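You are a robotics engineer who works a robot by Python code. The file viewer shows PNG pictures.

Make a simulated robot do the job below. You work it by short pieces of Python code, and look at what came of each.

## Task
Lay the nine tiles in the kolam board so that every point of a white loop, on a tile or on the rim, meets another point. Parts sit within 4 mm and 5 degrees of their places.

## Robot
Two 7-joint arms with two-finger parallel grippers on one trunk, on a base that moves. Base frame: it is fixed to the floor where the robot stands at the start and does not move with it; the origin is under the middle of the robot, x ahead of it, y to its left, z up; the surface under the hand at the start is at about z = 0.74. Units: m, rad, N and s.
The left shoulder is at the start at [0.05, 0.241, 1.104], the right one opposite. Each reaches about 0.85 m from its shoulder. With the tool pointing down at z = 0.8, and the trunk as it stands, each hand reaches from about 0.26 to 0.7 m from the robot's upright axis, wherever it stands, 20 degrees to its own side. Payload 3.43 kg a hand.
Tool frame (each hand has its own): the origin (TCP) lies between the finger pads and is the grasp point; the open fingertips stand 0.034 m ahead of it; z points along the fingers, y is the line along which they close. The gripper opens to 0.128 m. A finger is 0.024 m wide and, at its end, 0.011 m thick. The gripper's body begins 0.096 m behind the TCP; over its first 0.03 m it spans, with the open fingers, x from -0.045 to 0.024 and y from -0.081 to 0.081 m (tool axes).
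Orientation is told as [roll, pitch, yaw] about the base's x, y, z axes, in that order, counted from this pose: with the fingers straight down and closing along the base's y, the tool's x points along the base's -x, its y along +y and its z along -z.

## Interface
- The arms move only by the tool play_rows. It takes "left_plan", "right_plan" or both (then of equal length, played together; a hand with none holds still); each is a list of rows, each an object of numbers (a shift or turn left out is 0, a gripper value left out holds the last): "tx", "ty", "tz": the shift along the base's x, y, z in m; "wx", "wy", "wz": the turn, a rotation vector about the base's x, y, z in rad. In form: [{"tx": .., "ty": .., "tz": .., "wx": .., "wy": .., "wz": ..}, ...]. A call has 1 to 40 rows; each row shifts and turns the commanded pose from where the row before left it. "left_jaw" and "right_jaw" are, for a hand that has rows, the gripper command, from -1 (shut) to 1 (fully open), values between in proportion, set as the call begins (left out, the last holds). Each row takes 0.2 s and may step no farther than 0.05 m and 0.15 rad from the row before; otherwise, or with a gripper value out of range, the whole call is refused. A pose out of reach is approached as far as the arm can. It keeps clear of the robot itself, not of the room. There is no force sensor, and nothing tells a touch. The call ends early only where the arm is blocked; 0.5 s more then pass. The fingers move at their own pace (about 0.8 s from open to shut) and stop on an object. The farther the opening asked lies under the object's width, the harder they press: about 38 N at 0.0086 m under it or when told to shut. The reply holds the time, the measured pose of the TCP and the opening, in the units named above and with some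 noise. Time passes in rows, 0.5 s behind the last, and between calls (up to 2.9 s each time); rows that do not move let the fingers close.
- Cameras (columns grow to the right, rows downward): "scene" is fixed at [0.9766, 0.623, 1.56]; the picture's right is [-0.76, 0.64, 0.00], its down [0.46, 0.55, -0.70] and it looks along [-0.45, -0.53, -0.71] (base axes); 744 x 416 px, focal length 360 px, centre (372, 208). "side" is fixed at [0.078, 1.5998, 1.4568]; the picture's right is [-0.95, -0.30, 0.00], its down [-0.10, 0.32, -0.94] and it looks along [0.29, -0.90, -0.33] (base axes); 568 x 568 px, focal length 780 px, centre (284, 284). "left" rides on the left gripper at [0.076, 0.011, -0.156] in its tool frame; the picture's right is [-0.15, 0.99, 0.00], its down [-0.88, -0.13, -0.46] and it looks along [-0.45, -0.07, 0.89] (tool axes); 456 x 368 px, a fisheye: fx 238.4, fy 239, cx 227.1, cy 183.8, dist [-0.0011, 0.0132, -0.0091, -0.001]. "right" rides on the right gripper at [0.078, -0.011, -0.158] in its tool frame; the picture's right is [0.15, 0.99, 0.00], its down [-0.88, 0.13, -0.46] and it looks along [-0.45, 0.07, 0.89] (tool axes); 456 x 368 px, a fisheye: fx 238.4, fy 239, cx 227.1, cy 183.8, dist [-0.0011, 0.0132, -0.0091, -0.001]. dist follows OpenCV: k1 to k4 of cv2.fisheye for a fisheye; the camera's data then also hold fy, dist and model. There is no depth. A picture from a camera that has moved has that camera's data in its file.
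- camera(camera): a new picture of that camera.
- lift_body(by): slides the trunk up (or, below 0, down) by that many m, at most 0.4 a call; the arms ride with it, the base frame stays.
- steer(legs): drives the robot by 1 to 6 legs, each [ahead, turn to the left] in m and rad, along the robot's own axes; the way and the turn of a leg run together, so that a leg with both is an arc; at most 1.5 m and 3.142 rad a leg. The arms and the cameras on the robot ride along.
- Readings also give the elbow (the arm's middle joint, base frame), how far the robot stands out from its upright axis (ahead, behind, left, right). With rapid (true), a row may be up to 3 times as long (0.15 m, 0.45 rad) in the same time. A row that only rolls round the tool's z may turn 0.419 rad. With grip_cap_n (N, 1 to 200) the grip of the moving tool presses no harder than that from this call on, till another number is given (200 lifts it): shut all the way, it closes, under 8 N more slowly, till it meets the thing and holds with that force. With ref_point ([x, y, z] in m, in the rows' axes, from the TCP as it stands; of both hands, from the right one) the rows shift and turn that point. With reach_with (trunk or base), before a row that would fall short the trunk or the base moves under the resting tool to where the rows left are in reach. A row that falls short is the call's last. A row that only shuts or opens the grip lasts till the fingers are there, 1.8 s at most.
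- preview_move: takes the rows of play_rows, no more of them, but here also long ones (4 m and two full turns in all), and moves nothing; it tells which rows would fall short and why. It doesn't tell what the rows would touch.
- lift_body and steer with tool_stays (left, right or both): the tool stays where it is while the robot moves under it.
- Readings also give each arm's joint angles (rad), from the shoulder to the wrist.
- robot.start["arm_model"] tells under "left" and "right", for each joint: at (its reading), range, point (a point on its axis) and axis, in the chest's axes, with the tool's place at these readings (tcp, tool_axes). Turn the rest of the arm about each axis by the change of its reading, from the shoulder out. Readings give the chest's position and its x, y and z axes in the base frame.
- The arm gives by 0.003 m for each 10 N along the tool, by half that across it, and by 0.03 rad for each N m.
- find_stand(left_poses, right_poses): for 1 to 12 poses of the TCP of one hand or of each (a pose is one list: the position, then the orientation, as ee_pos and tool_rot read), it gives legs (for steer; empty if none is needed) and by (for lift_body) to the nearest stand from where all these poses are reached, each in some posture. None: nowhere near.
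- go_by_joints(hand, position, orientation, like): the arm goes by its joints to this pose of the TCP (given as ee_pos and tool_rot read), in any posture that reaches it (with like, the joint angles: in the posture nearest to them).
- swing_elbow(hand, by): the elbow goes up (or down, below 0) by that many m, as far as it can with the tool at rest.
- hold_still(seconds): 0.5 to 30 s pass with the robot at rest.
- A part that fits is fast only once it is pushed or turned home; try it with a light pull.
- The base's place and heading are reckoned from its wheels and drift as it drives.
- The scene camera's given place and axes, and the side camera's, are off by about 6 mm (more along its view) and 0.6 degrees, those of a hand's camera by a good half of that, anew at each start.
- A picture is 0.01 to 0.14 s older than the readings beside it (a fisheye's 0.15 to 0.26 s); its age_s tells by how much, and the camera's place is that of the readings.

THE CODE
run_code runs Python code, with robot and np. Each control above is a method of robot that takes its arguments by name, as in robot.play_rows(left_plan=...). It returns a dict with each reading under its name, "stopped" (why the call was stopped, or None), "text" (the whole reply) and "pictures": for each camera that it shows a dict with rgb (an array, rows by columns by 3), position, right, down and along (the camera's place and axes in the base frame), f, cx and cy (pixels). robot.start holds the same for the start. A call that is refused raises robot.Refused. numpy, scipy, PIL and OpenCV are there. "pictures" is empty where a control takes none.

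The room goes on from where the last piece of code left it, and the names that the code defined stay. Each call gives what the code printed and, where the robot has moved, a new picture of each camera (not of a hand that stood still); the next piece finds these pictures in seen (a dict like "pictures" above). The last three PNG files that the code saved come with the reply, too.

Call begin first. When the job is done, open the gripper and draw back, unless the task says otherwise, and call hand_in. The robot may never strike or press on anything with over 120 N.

Request:
begin()

```text
The code runs in /workdir/runs/start0.
t: 0.0
left_ee_pos: [0.4339, 0.0797, 1.0558]
left_tool_rot: [-0.002, 0.003, 0.0]
left_grip_width: 0.1281
left_joint angles: [1.792, 0.384, -1.257, 1.59, -1.34, 1.955, -1.859]
left_elbow: [0.335, 0.3366, 1.1736]
right_ee_pos: [0.3838, -0.3312, 0.9937]
right_tool_rot: [0.0, -0.002, 0.0]
right_grip_width: 0.1282
right_joint angles: [-0.386, 2.155, 0.525, 1.979, -1.049, 1.424, -2.508]
right_elbow: [0.1344, -0.4917, 1.2641]
trunk travel left (down, up): [-0.275, 0.126]
robot x, y, heading: [-0.0012, -0.0026, 0.004]
stands out: [0.478, 0.28, 0.407, 0.569]
chest position: [-0.0012, -0.0003, 1.1043]
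chest axes: [[1.0, 0.0, 0.0], [0.0, 1.0, 0.0], [0.0, 0.0, 1.0]]
at 0 s; pictures: scene, right, left, side
```

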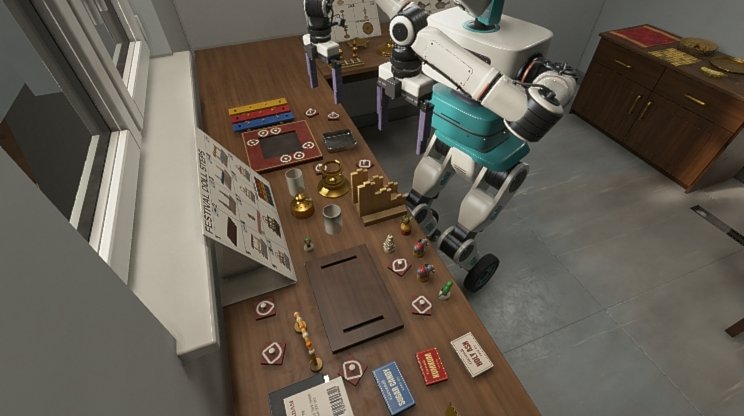

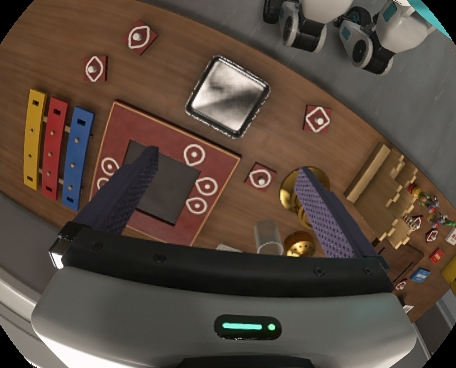

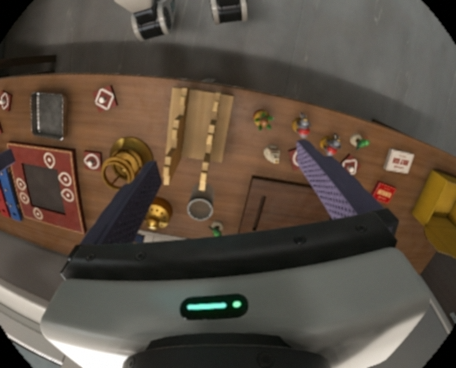

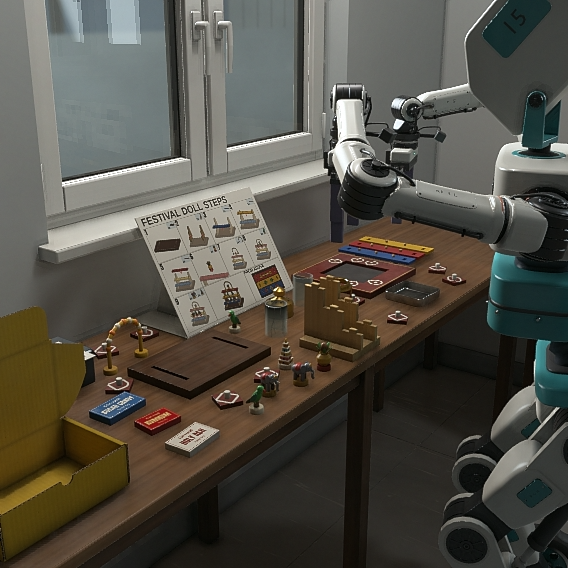

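```python
import cv2, json
from PIL import Image
S=robot.start
print(S.keys())
for k,v in S['pictures'].items():
    print(k,{a:(b if a!='rgb' else b.shape) for a,b in v.items()})
print(S['arm_model'])
print(S['text'])
def save(img,name,scale=1,box=None):
    a=img
    if box is not None:
        x0,y0,x1,y1=box; a=a[y0:y1,x0:x1]
    a=cv2.resize(np.ascontiguousarray(a),None,fx=scale,fy=scale,interpolation=cv2.INTER_CUBIC)
    Image.fromarray(a).save(name)
P=S['pictures']
save(P['scene']['rgb'],'a.png',3.2,(180,70,520,416))
save(P['right']['rgb'],'b.png',3)
save(P['side']['rgb'],'c.png',3,(0,180,520,500))
```

```text
dict_keys(['stopped', 'text', 't', 'left_ee_pos', 'left_tool_rot', 'left_grip_width', 'left_joint angles', 'left_elbow', 'right_ee_pos', 'right_tool_rot', 'right_grip_width', 'right_joint angles', 'right_elbow', 'trunk travel left (down, up)', 'robot x, y, heading', 'stands out', 'chest position', 'chest axes', 'pictures', 'arm_model'])
scene {'position': array([0.9766, 0.623 , 1.56  ]), 'right': array([-0.7646,  0.6445,  0.    ]), 'down': array([ 0.4607,  0.5465, -0.6994]), 'along': array([-0.4508, -0.5347, -0.7148]), 'f': 359.6, 'cx': 372.0, 'cy': 208.0, 'age_s': 0.091, 'rgb': (416, 744, 3)}
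right {'position': array([ 0.3066, -0.3428,  1.1518]), 'right': array([-1.475e-01,  9.890e-01, -5.000e-04]), 'down': array([0.8803, 0.1315, 0.4559]), 'along': array([ 0.451 ,  0.0667, -0.89  ]), 'f': 238.4, 'cx': 227.1, 'cy': 183.8, 'fy': 239.0, 'dist': array([-0.0011,  0.0132, -0.0091, -0.001 ]), 'model': 'fisheye', 'age_s': 0.196, 'rgb': (368, 456, 3)}
left {'position': array([0.3561, 0.0913, 1.2108]), 'right': array([0.1458, 0.9893, 0.0016]), 'down': array([ 0.8802, -0.1305,  0.4562]), 'along': array([ 0.4516, -0.0651, -0.8899]), 'f': 238.4, 'cx': 227.1, 'cy': 183.8, 'fy': 239.0, 'dist': array([-0.0011,  0.0132, -0.0091, -0.001 ]), 'model': 'fisheye', 'age_s': 0.195, 'rgb': (368, 456, 3)}
side {'position': array([0.078 , 1.5998, 1.4568]), 'right': array([-0.9531, -0.3028,  0.    ]), 'down': array([-0.1008,  0.3173, -0.9429]), 'along': array([ 0.2855, -0.8987, -0.3329]), 'f': 780.3, 'cx': 284.0, 'cy': 284.0, 'age_s': 0.102, 'rgb': (568, 568, 3)}
{'left': {'at': [1.7928, 0.3845, -1.25734, 1.58982, -1.34094, 1.95529, -1.8586], 'range': [[-1.15192, 2.96706], [-0.40143, 2.56563], [-2.56563, 2.56563], [0.03491, 2.51327], [-2.86234, 2.86234], [-2.00713, 2.00713], [-3.00197, 3.00197]], 'point': [[0.05, 0.1768, 0.0], [0.05, 0.2412, 0.0], [0.1341, 0.276, 0.019], [0.3359, 0.3398, 0.0708], [0.3794, 0.2616, 0.1111], [0.433, 0.0803, 0.1877], [0.433, 0.0803, 0.1327]], 'axis': [[0.0, -1.0, 0.0], [-0.2201, 0.0, 0.9755], [-0.9043, -0.375, -0.2041], [0.3222, -0.2858, -0.9025], [-0.263, 0.8888, -0.3753], [0.9589, 0.2837, 0.0], [-0.0001, 0.0002, 1.0]], 'slides': [False, False, False, False, False, False, False], 'tcp': [0.433, 0.0803, -0.0483], 'tool_axes': [[-1.0, 0.0001, -0.0001], [0.0001, 1.0, -0.0002], [0.0001, -0.0002, -1.0]]}, 'right': {'at': [-0.38554, 2.15461, 0.52482, 1.97868, -1.04894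, 1.42401, -2.50874], 'range': [[-1.15192, 2.96706], [-0.40143, 2.56563], [-2.56563, 2.56563], [0.03491, 2.51327], [-2.86234, 2.86234], [-2.00713, 2.00713], [-3.00197, 3.00197]], 'point': [[0.05, -0.1767, 0.0], [0.05, -0.2411, 0.0], [0.0693, -0.3187, 0.0475], [0.1334, -0.4943, 0.1596], [0.2215, -0.4513, 0.1555], [0.3843, -0.3321, 0.1257], [0.3844, -0.3321, 0.0707]], 'axis': [[0.0, -1.0, 0.0], [-0.9266, 0.0, 0.3761], [0.2073, -0.8343, 0.5108], [-0.1927, 0.4771, 0.8575], [0.7982, 0.5845, -0.1458], [-0.5908, 0.8068, -0.0003], [0.0005, 0.0, -1.0]], 'slides': [False, False, False, False, False, False, False], 'tcp': [0.3844, -0.3321, -0.1103], 'tool_axes': [[-1.0, 0.0008, -0.0005], [0.0008, 1.0, 0.0], [0.0005, 0.0, -1.0]]}}
t: 0.0
left_ee_pos: [0.4339, 0.0797, 1.0558]
left_tool_rot: [-0.002, 0.003, 0.0]
left_grip_width: 0.1281
left_joint angles: [1.792, 0.384, -1.257, 1.59, -1.34, 1.955, -1.859]
left_elbow: [0.335, 0.3366, 1.1736]
right_ee_pos: [0.3838, -0.3312, 0.9937]
right_tool_rot: [0.0, -0.002, 0.0]
right_grip_width: 0.1282
right_joint angles: [-0.386, 2.155, 0.525, 1.979, -1.049, 1.424, -2.508]
right_elbow: [0.1344, -0.4917, 1.2641]
trunk travel left (down, up): [-0.275, 0.126]
robot x, y, heading: [-0.0012, -0.0026, 0.004]
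stands out: [0.478, 0.28, 0.407, 0.569]
chest position: [-0.0012, -0.0003, 1.1043]
chest axes: [[1.0, 0.0, 0.0], [0.0, 1.0, 0.0], [0.0, 0.0, 1.0]]
at 0 s; pictures: a.png, b.png, c.png
```

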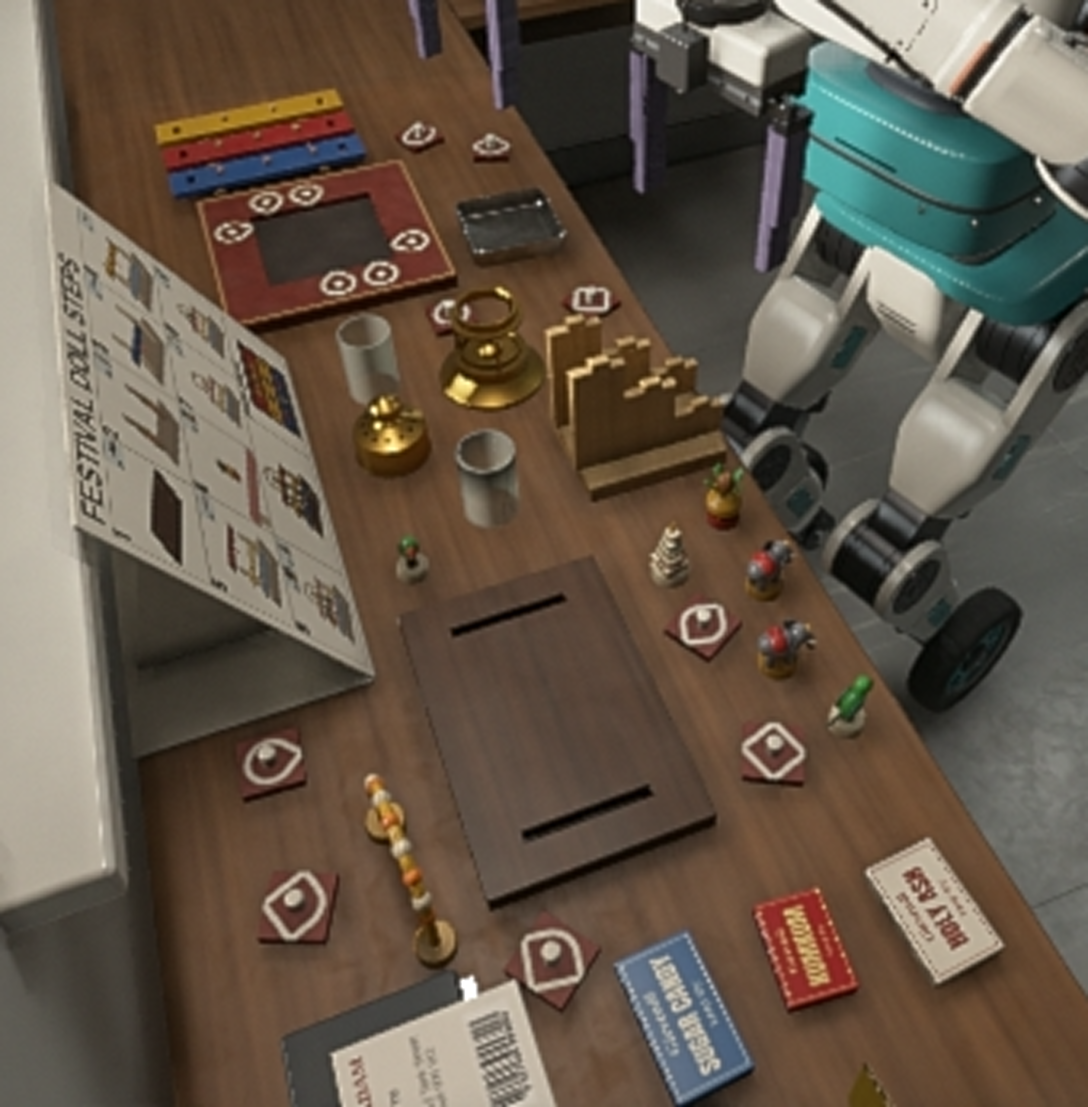

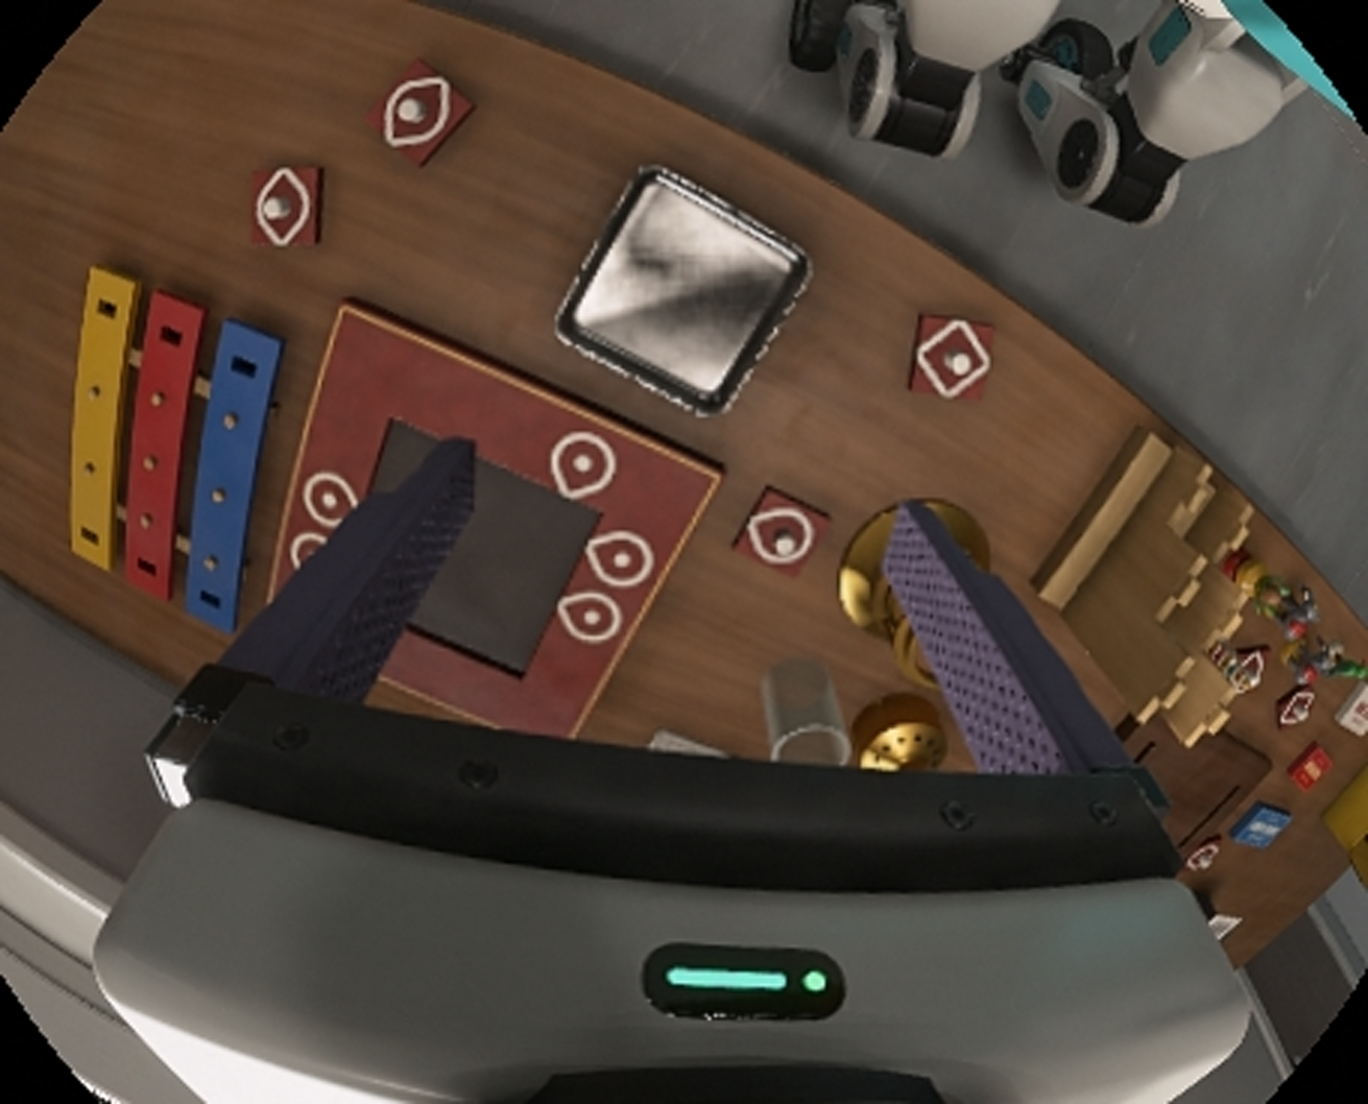

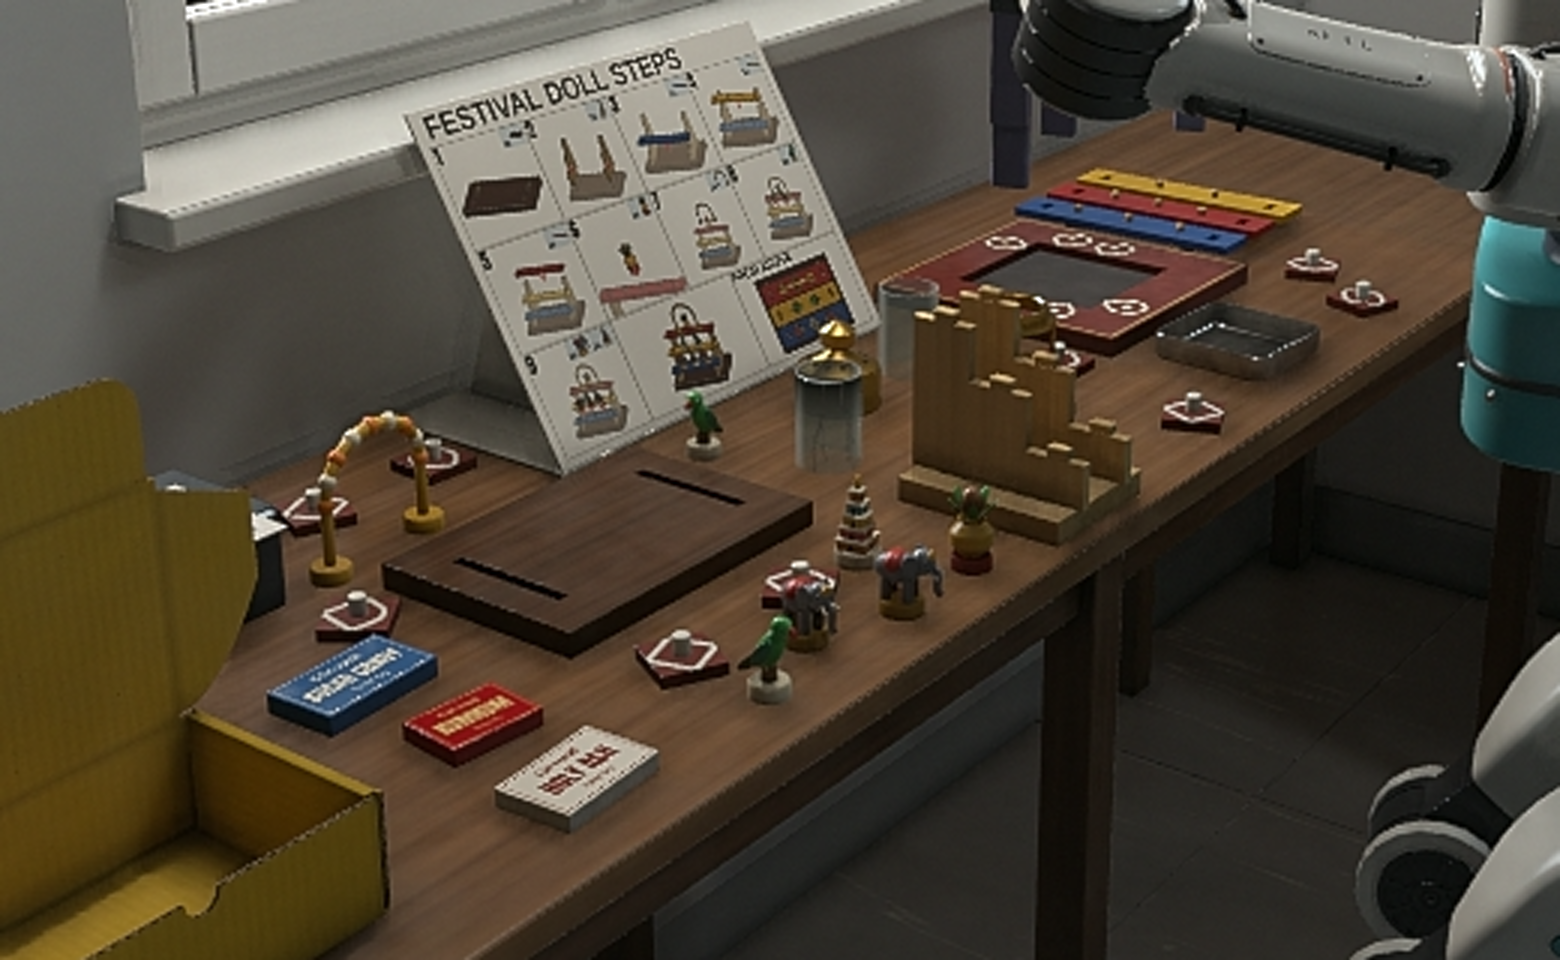

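```python
from scipy.spatial.transform import Rotation as Rot
def proj(pic,Pw):
    Pw=np.asarray(Pw,float)
    d=Pw-pic['position']
    x=d@pic['right']; y=d@pic['down']; z=d@pic['along']
    if pic.get('model')=='fisheye':
        r=np.hypot(x,y)+1e-12; th=np.arctan2(r,z); k=pic['dist']
        thd=th*(1+k[0]*th**2+k[1]*th**4+k[2]*th**6+k[3]*th**8)
        u=pic['f']*thd*x/r+pic['cx']; v=pic['fy']*thd*y/r+pic['cy']
        u=np.where(th>1.35,-1e4,u)
    else:
        u=pic['f']*x/z+pic['cx']; v=pic['f']*y/z+pic['cy']
        u=np.where(z<=0,-1e4,u)
    return np.stack([u,v],-1)
def ray(pic,uv):
    uv=np.asarray(uv,float)
    a=(uv[...,0]-pic['cx'])/pic['f']; b=(uv[...,1]-pic['cy'])/pic.get('fy',pic['f'])
    if pic.get('model')=='fisheye':
        thd=np.hypot(a,b)+1e-12; th=thd.copy(); k=pic['dist']
        for _ in range(20):
            th=thd/(1+k[0]*th**2+k[1]*th**4+k[2]*th**6+k[3]*th**8)
        x=np.sin(th)*a/thd; y=np.sin(th)*b/thd; z=np.cos(th)
    else:
        x,y,z=a,b,np.ones_like(a)
    d=x[...,None]*pic['right']+y[...,None]*pic['down']+z[...,None]*pic['along']
    return d/np.linalg.norm(d,axis=-1,keepdims=True)
def onz(pic,uv,z):
    d=ray(pic,uv); t=(z-pic['position'][2])/d[...,2]
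    return pic['position']+t[...,None]*d
def ortho(pic,xr,yr,z,res=0.001,grid=0.05,rgb=None):
    # picture: up=+x, left=+y
    xs=np.arange(xr[1],xr[0],-res); ys=np.arange(yr[1],yr[0],-res)
    X,Y=np.meshgrid(xs,ys,indexing='ij')
    uv=proj(pic,np.stack([X,Y,np.full_like(X,z)],-1)).astype(np.float32)
    im=cv2.remap(np.ascontiguousarray(pic['rgb'] if rgb is None else rgb),uv[...,0],uv[...,1],cv2.INTER_CUBIC)
    if grid:
        ov=im.copy()
        for gx in np.arange(np.ceil(xr[0]/grid)*grid,xr[1],grid):
            r=int(round((xr[1]-gx)/res)); cv2.line(ov,(0,r),(im.shape[1],r),(0,255,255),1)
        for gy in np.arange(np.ceil(yr[0]/grid)*grid,yr[1],grid):
            c=int(round((yr[1]-gy)/res)); cv2.line(ov,(c,0),(c,im.shape[0]),(0,255,255),1)
        im=cv2.addWeighted(im,0.75,ov,0.25,0)
        for gx in np.arange(np.ceil(xr[0]/grid)*grid,xr[1],grid):
            r=int(round((xr[1]-gx)/res)); cv2.putText(im,'%.2f'%gx,(2,r-2),0,0.4,(0,255,255),1)
        for gy in np.arange(np.ceil(yr[0]/grid)*grid,yr[1],grid):
            c=int(round((yr[1]-gy)/res)); cv2.putText(im,'%.2f'%gy,(c+2,12),0,0.4,(0,255,255),1)
    return im
def sv(im,name): Image.fromarray(im).save(name)
sv(ortho(P['scene'],(0.15,0.95),(-0.7,0.85),0.745,0.001),'a.png')
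sv(ortho(P['right'],(0.15,0.75),(-0.7,0.1),0.745,0.0006),'b.png')
sv(ortho(P['left'],(0.15,0.85),(-0.5,0.8),0.745,0.001),'c.png')
```

```text
at 0 s; pictures: a.png, b.png, c.png
```

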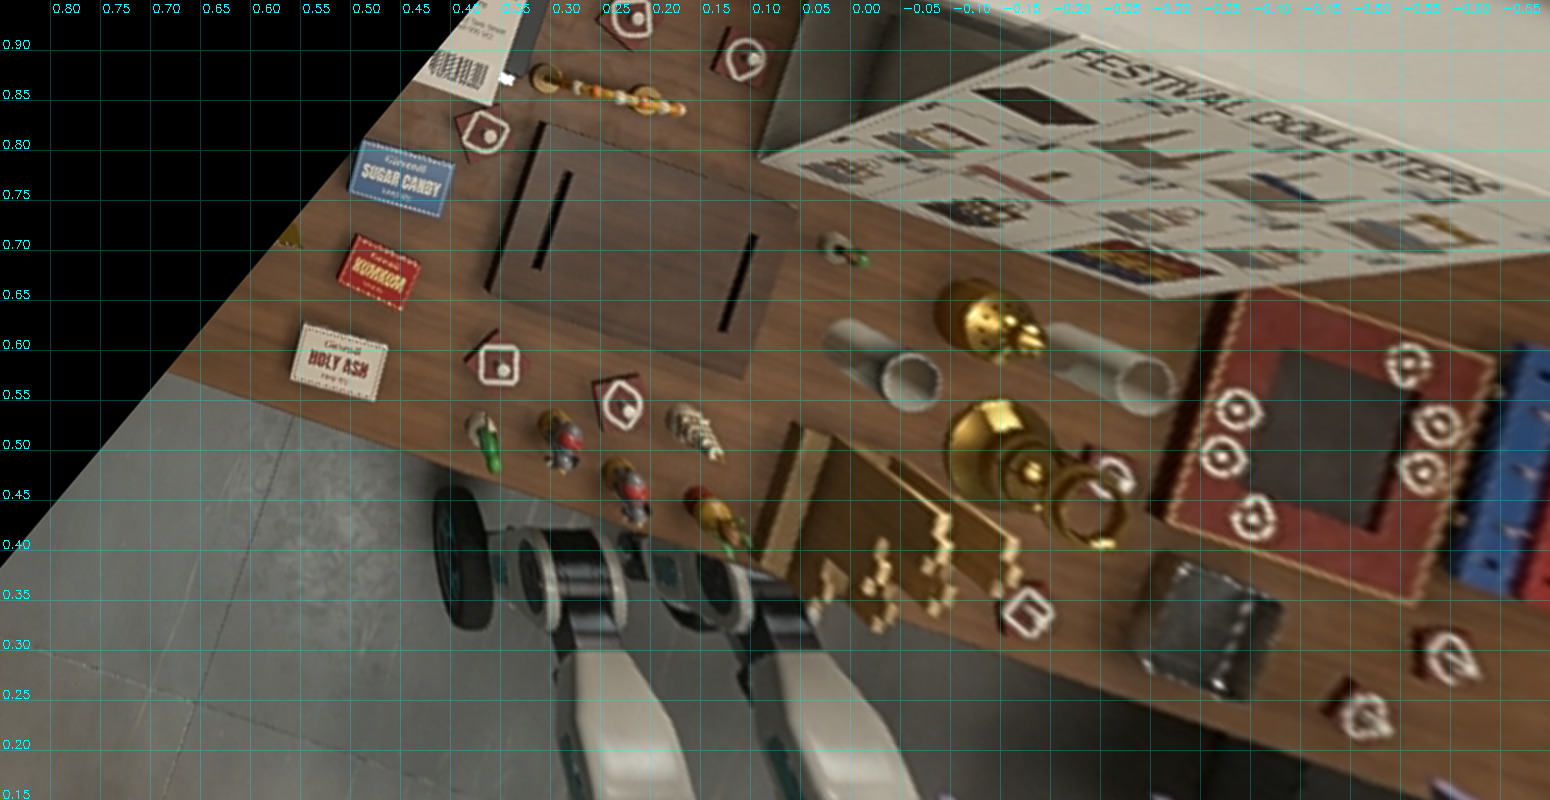

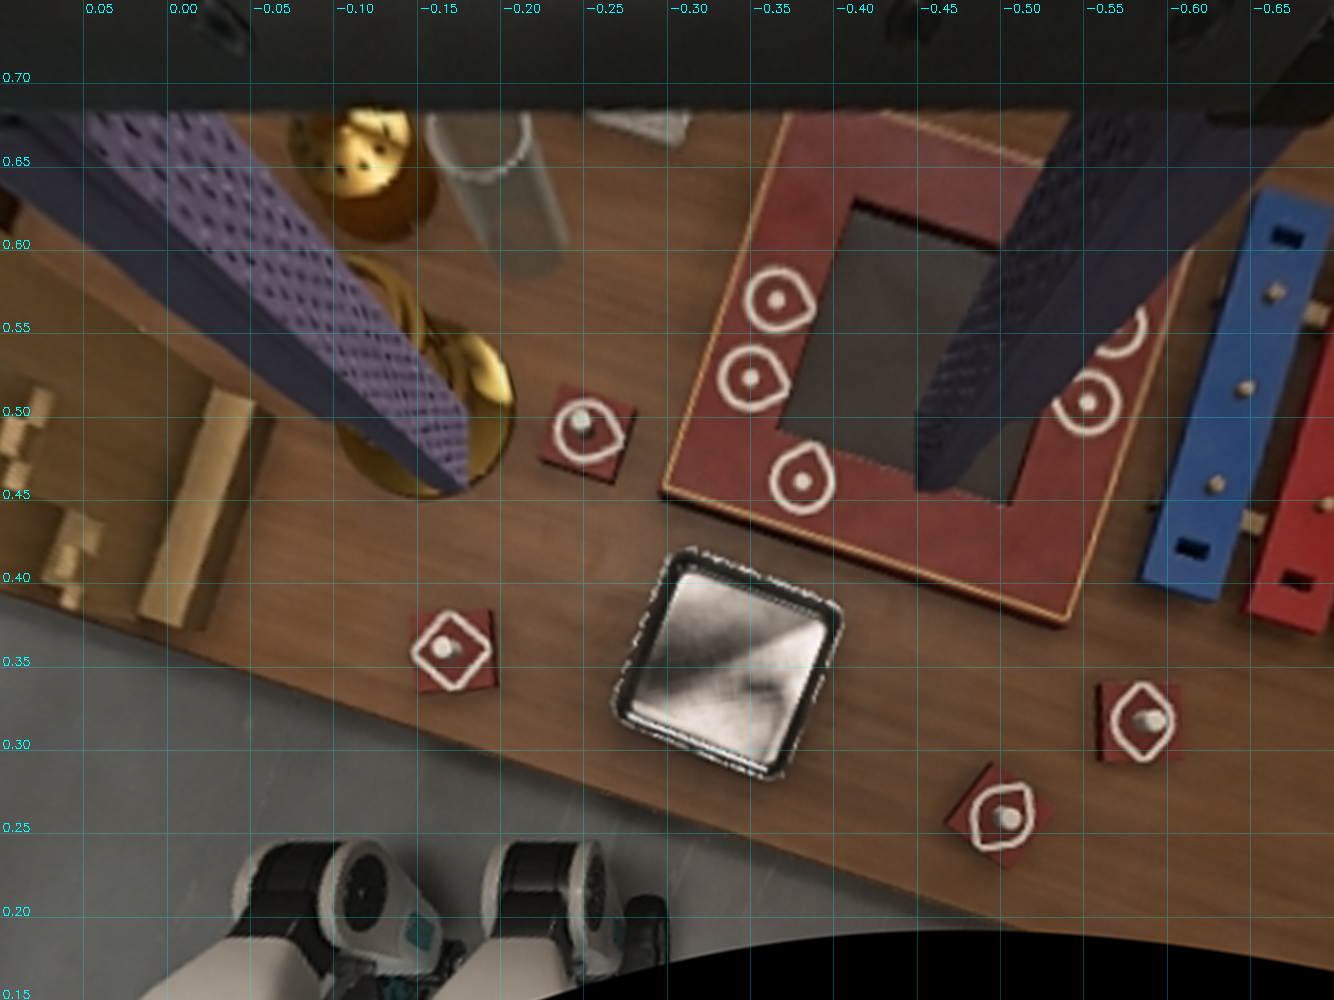

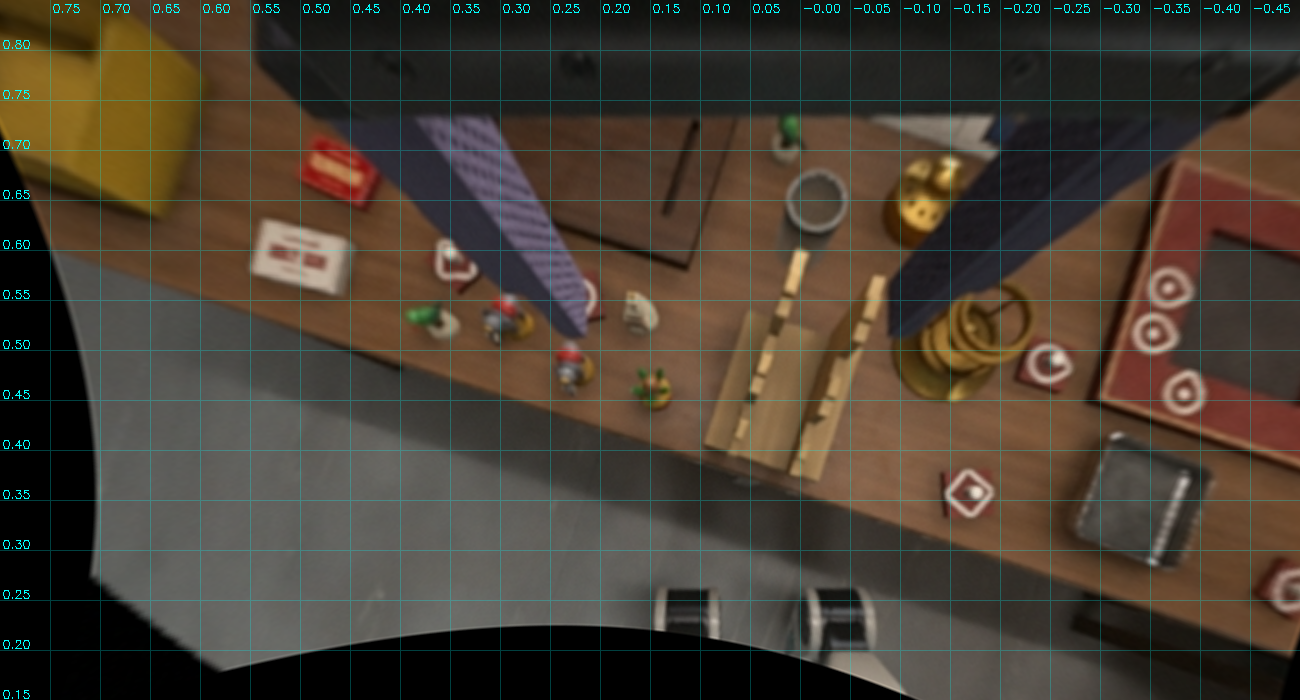

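```python
R0=np.diag([-1.,1.,-1.])
def rpy2R(rpy): return Rot.from_euler('xyz',rpy).as_matrix()@R0
def R2rpy(R): return Rot.from_matrix(R@R0.T).as_euler('xyz')
last=dict(S)
def upd(r):
    global last
    last=r
    if r.get('stopped'): print('STOPPED:',r['stopped'])
    return r
def pose(h,r=None):
    r=r or last
    return np.array(r[h+'_ee_pos']),rpy2R(r[h+'_tool_rot'])
def rows_to(p0,Ra,p1,Rb,step=0.03,astep=0.12,yaw_via=None):
    dp=np.array(p1)-p0
    rv=Rot.from_matrix(Rb@Ra.T).as_rotvec()
    n=int(max(1,np.ceil(np.linalg.norm(dp)/step),np.ceil(np.linalg.norm(rv)/astep)))
    return [dict(tx=dp[0]/n,ty=dp[1]/n,tz=dp[2]/n,wx=rv[0]/n,wy=rv[1]/n,wz=rv[2]/n) for _ in range(n)]
def jaw(w): return float(np.clip(w/0.128*2-1,-1,1))
def play(h,rows,w=None,**kw):
    rows=[{k:float(v) for k,v in r.items()} for r in rows]
    r=None
    for i in range(0,len(rows),40):
        a={h+'_plan':rows[i:i+40]}
        if w is not None: a[h+'_jaw']=jaw(w)
        r=upd(robot.play_rows(**a,**kw))
        if r.get('stopped'): break
    return r
def move(h,p=None,rpy=None,w=None,step=0.03,astep=0.12,R=None,**kw):
    p0,Ra=pose(h)
    p1=p0 if p is None else np.array(p,float)
    Rb=R if R is not None else (Ra if rpy is None else rpy2R(rpy))
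    return play(h,rows_to(p0,Ra,p1,Rb,step,astep),w,**kw)
def prev(h,p,rpy):
    p0,Ra=pose(h)
    rows=rows_to(p0,Ra,np.array(p,float),rpy2R(rpy),0.05,0.15)
    r=robot.preview_move(**{h+'_plan':[{k:float(v) for k,v in x.items()} for x in rows]})
    return r['text']
def st(h):
    print(h,last[h+'_ee_pos'],last[h+'_tool_rot'],'w',last[h+'_grip_width'],'q',last[h+'_joint angles'],'elb',last[h+'_elbow'],'base',last['robot x, y, heading'],'chest',last['chest position'])
print(prev('right',[0.52,-0.455,0.93],[0,0,-0.32]))
r=move('right',[0.52,-0.455,0.93],[0,0,-0.32])
print(r['text']); print(r.keys(), r['pictures'].keys())
c=robot.camera(camera='right'); print(c['text']); print(c.keys())
pic=c['pictures']['right']
print({a:b for a,b in pic.items() if a!='rgb'})
save(pic['rgb'],'a.png',3)
```

```text
every row is in reach
t: 1.9
left_ee_pos: [0.4338, 0.0796, 1.0559]
left_tool_rot: [-0.002, 0.003, 0.0]
left_grip_width: 0.1281
left_joint angles: [1.792, 0.384, -1.257, 1.59, -1.34, 1.955, -1.859]
left_elbow: [0.335, 0.3366, 1.1736]
right_ee_pos: [0.5201, -0.4566, 0.9296]
right_tool_rot: [-0.004, 0.005, -0.318]
right_grip_width: 0.1282
right_joint angles: [-0.88, 2.313, 0.541, 1.222, -0.969, 1.326, -2.747]
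right_elbow: [0.2283, -0.4632, 1.2296]
right joints allow a turn about the tool's z of: [5.934, -0.349]
trunk travel left (down, up): [-0.275, 0.126]
robot x, y, heading: [-0.0012, -0.0026, 0.004]
stands out: [0.569, 0.28, 0.407, 0.537]
chest position: [-0.0013, -0.0003, 1.1043]
chest axes: [[1.0, 0.0, 0.0001], [0.0, 1.0, 0.0], [-0.0001, 0.0, 1.0]]
dict_keys(['stopped', 'text', 't', 'left_ee_pos', 'left_tool_rot', 'left_grip_width', 'left_joint angles', 'left_elbow', 'right_ee_pos', 'right_tool_rot', 'right_grip_width', 'right_joint angles', 'right_elbow', "right joints allow a turn about the tool's z of", 'trunk travel left (down, up)', 'robot x, y, heading', 'stands out', 'chest position', 'chest axes', 'pictures']) dict_keys([])
taken
dict_keys(['stopped', 'text', 'taken', 'pictures'])
{'position': array([ 0.444 , -0.4432,  1.0885]), 'right': array([ 0.1704,  0.9854, -0.0032]), 'down': array([ 0.8793, -0.1507,  0.4518]), 'along': array([ 0.4447, -0.0798, -0.8921]), 'f': 238.4, 'cx': 227.1, 'cy': 183.8, 'fy': 239.0, 'dist': array([-0.0011,  0.0132, -0.0091, -0.001 ]), 'model': 'fisheye', 'age_s': 0.199}
at 2 s; pictures: scene, right, side, a.png
```

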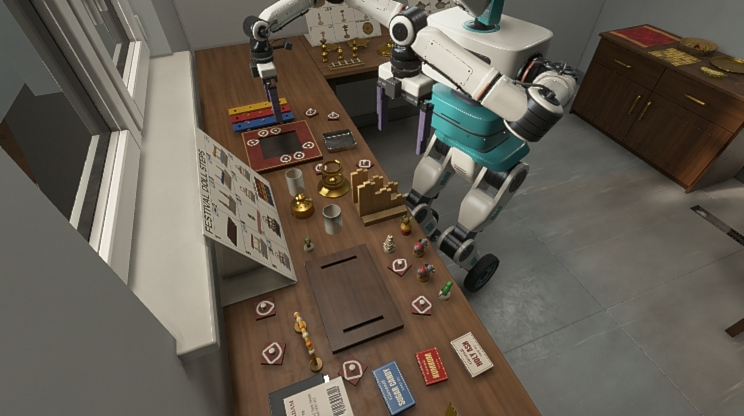

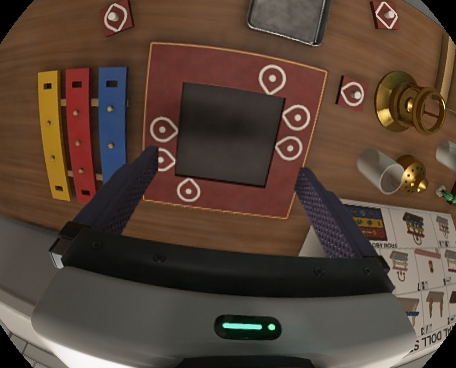

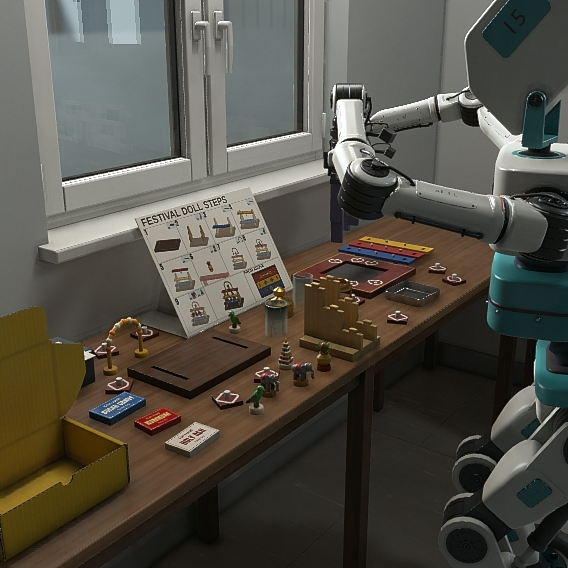

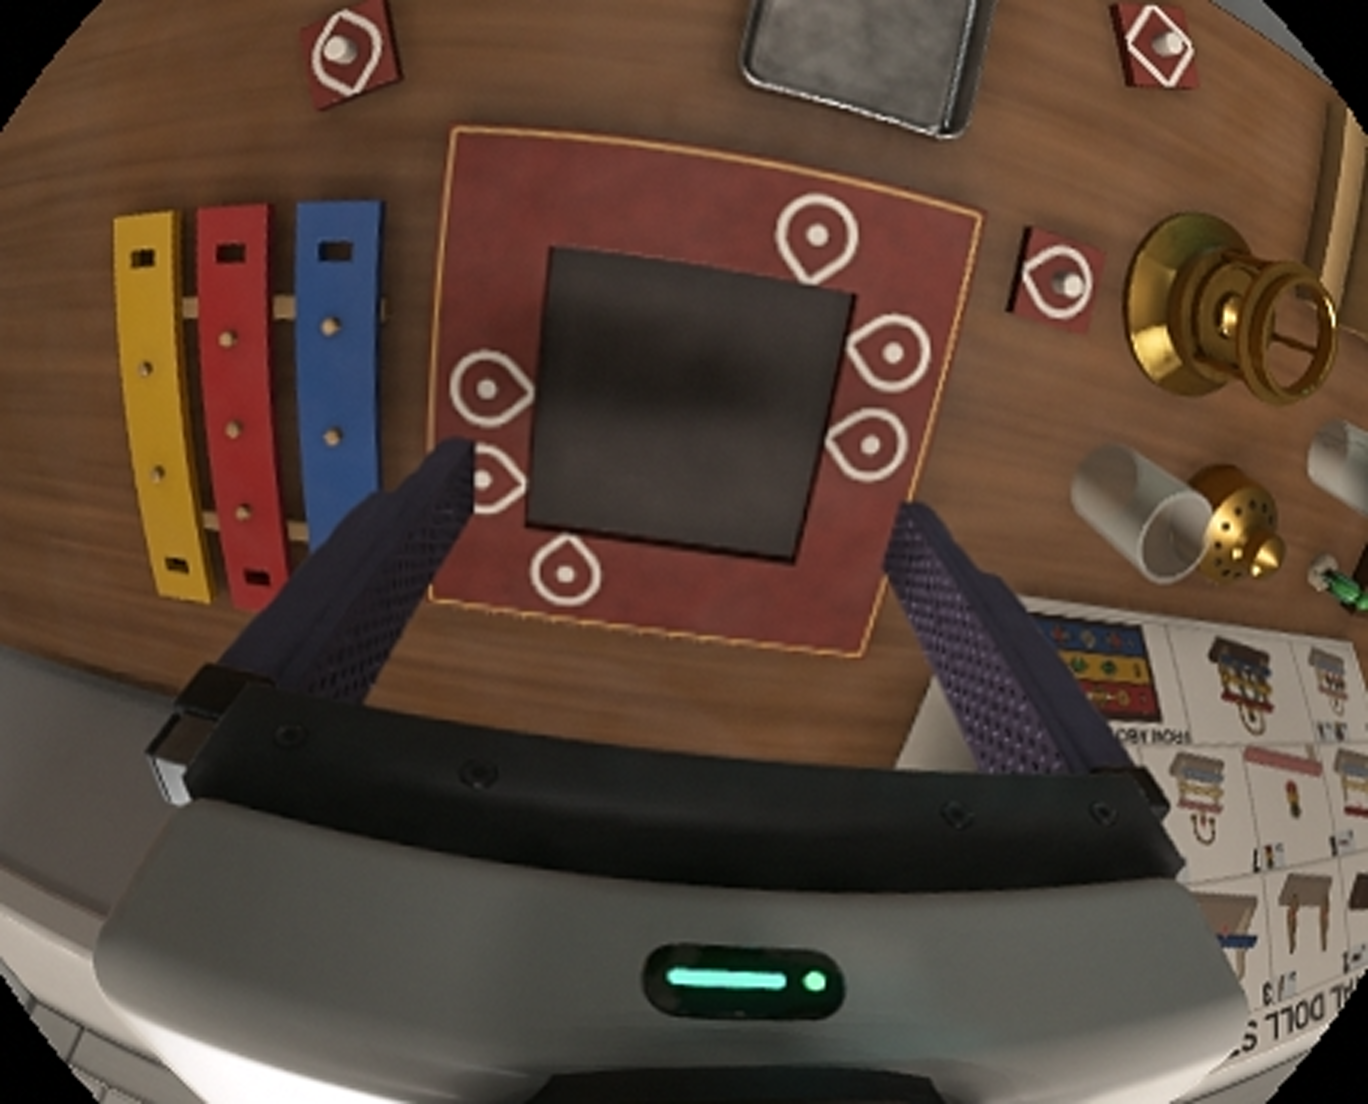

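```python
views={'left':[],'right':[]}
def snap(h,keep=True):
    c=robot.camera(camera=h); pic=dict(c['pictures'][h])
    p,R=pose(h); pic['tp']=p; pic['tR']=R; pic['base']=np.array(last['robot x, y, heading']); pic['w']=last[h+'_grip_width']
    if keep: views[h].append(pic)
    return pic
pic=snap('right')
print(prev('left',[0.60,0.28,0.93],[0,0,-0.32]))
move('left',[0.60,0.28,0.93],[0,0,-0.32]); st('left')
pl=snap('left')
sv(ortho(pl,(0.42,0.72),(0.1,0.5),0.748,0.0004),'a.png')
print(prev('left',[0.74,0.28,0.98],[0,-0.4,-0.32]))
```

```text
every row is in reach
left [0.598, 0.2786, 0.9295] [-0.001, -0.005, -0.317] w 0.1281 q [1.665, 0.571, -1.545, 1.019, -1.545, 1.674, -3.007] elb [0.3198, 0.3916, 1.1335] base [-0.0012, -0.0026, 0.004] chest [-0.0003, -0.0006, 1.1047]
left hand would fall short: row 1, 2, 3, 4 (row 1: joint 7 at its end (1 is at the shoulder); short by 0.036 m and 0.087 rad; the last pose is in reach with the trunk moved by 0.05 m; with reach_with the robot looks for a place from which the rows are in reach)
at 4 s; pictures: scene, left, side, a.png
```

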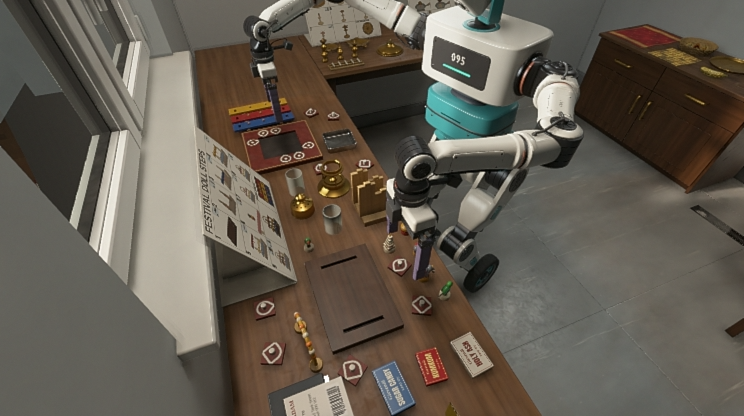

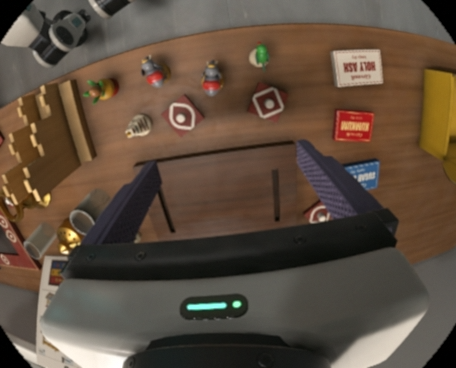

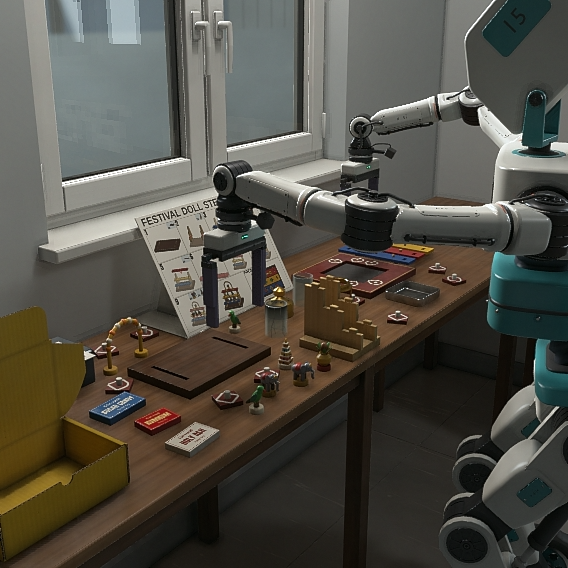

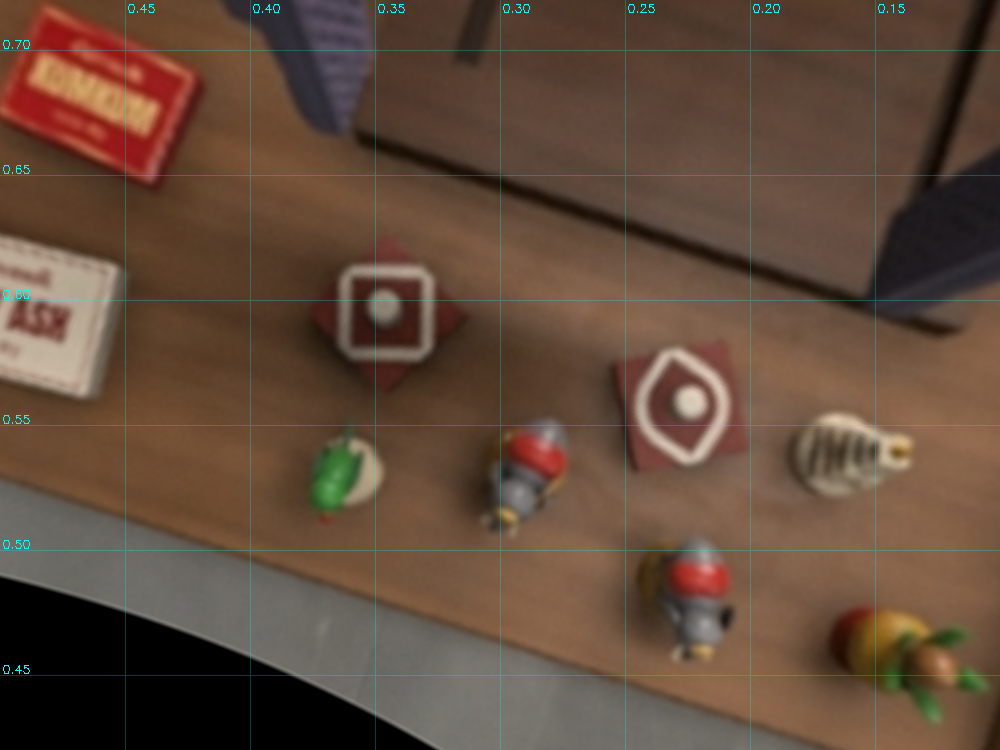

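```python
ims=[robot.camera(camera='scene')['pictures']['scene'] for _ in range(6)]
avg=np.mean([i['rgb'].astype(float) for i in ims],0).astype(np.uint8)
sv(ortho(ims[0],(0.75,1.08),(0.03,0.45),0.748,0.0003,rgb=avg),'a.png')
print(last['t'])
```

```text
4.4
at 4 s; pictures: a.png
```

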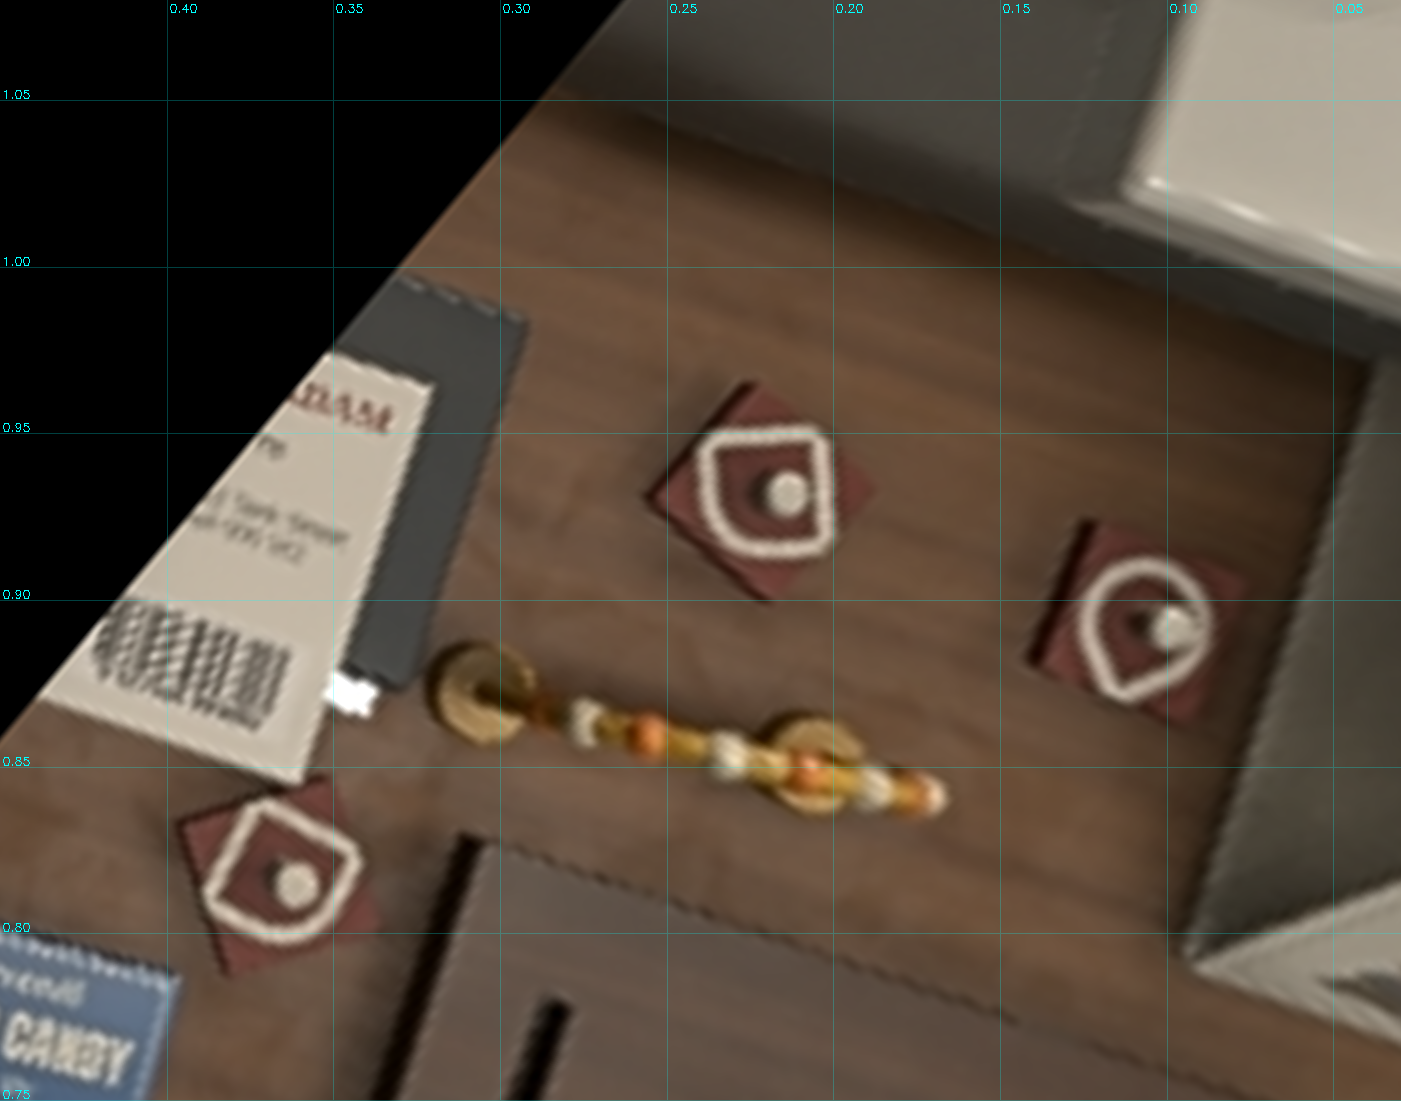

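```python
import itertools
from collections import Counter
# rows: 0 far .. 2 near ; cols: 0 left .. 2 right ; N far, S near, W left, E right
rim={(1,0,'W'),(2,0,'W'),(2,0,'S'),(0,2,'E'),(1,2,'E'),(0,2,'N')}
edges=[((r,c),(r,c+1),'E','W') for r in range(3) for c in range(2)]+[((r,c),(r+1,c),'S','N') for r in range(2) for c in range(3)]
def kind(s):
    n=len(s)
    if n==2: return 'eye' if s in ({'N','S'},{'E','W'}) else 'corner'
    return {0:'ring',1:'drop',3:'fan',4:'diamond'}[n]
sols=[]
for bits in itertools.product([0,1],repeat=12):
    cell={(r,c):set(d for (a,b,d) in rim if (a,b)==(r,c)) for r in range(3) for c in range(3)}
    for b,(p,q,d1,d2) in zip(bits,edges):
        if b: cell[p].add(d1); cell[q].add(d2)
    if Counter(kind(s) for s in cell.values())==Counter(diamond=2,fan=2,eye=3,drop=2):
        sols.append(cell)
        print('sol')
        for r in range(3): print('  ',[kind(cell[r,c])+':'+''.join(sorted(cell[r,c])) for c in range(3)])
def tri(obs):
    A=np.zeros((3,3)); b=np.zeros(3)
    for pic,uv in obs:
        d=ray(pic,np.array(uv,float)); M=np.eye(3)-np.outer(d,d); A+=M; b+=M@pic['position']
    X=np.linalg.solve(A,b)
    return X,[np.round(proj(pic,X)-uv,1) for pic,uv in obs]
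sc=seen['scene']; sd=seen['side']
save(P['scene']['rgb'],'a.png',4,(150,110,400,416))
save(P['side']['rgb'],'b.png',4,(0,160,330,440))
```

```text
sol
   ['drop:E', 'eye:EW', 'diamond:ENSW']
   ['fan:ESW', 'eye:EW', 'fan:ENW']
   ['diamond:ENSW', 'eye:EW', 'drop:W']
at 4 s; pictures: a.png, b.png
```

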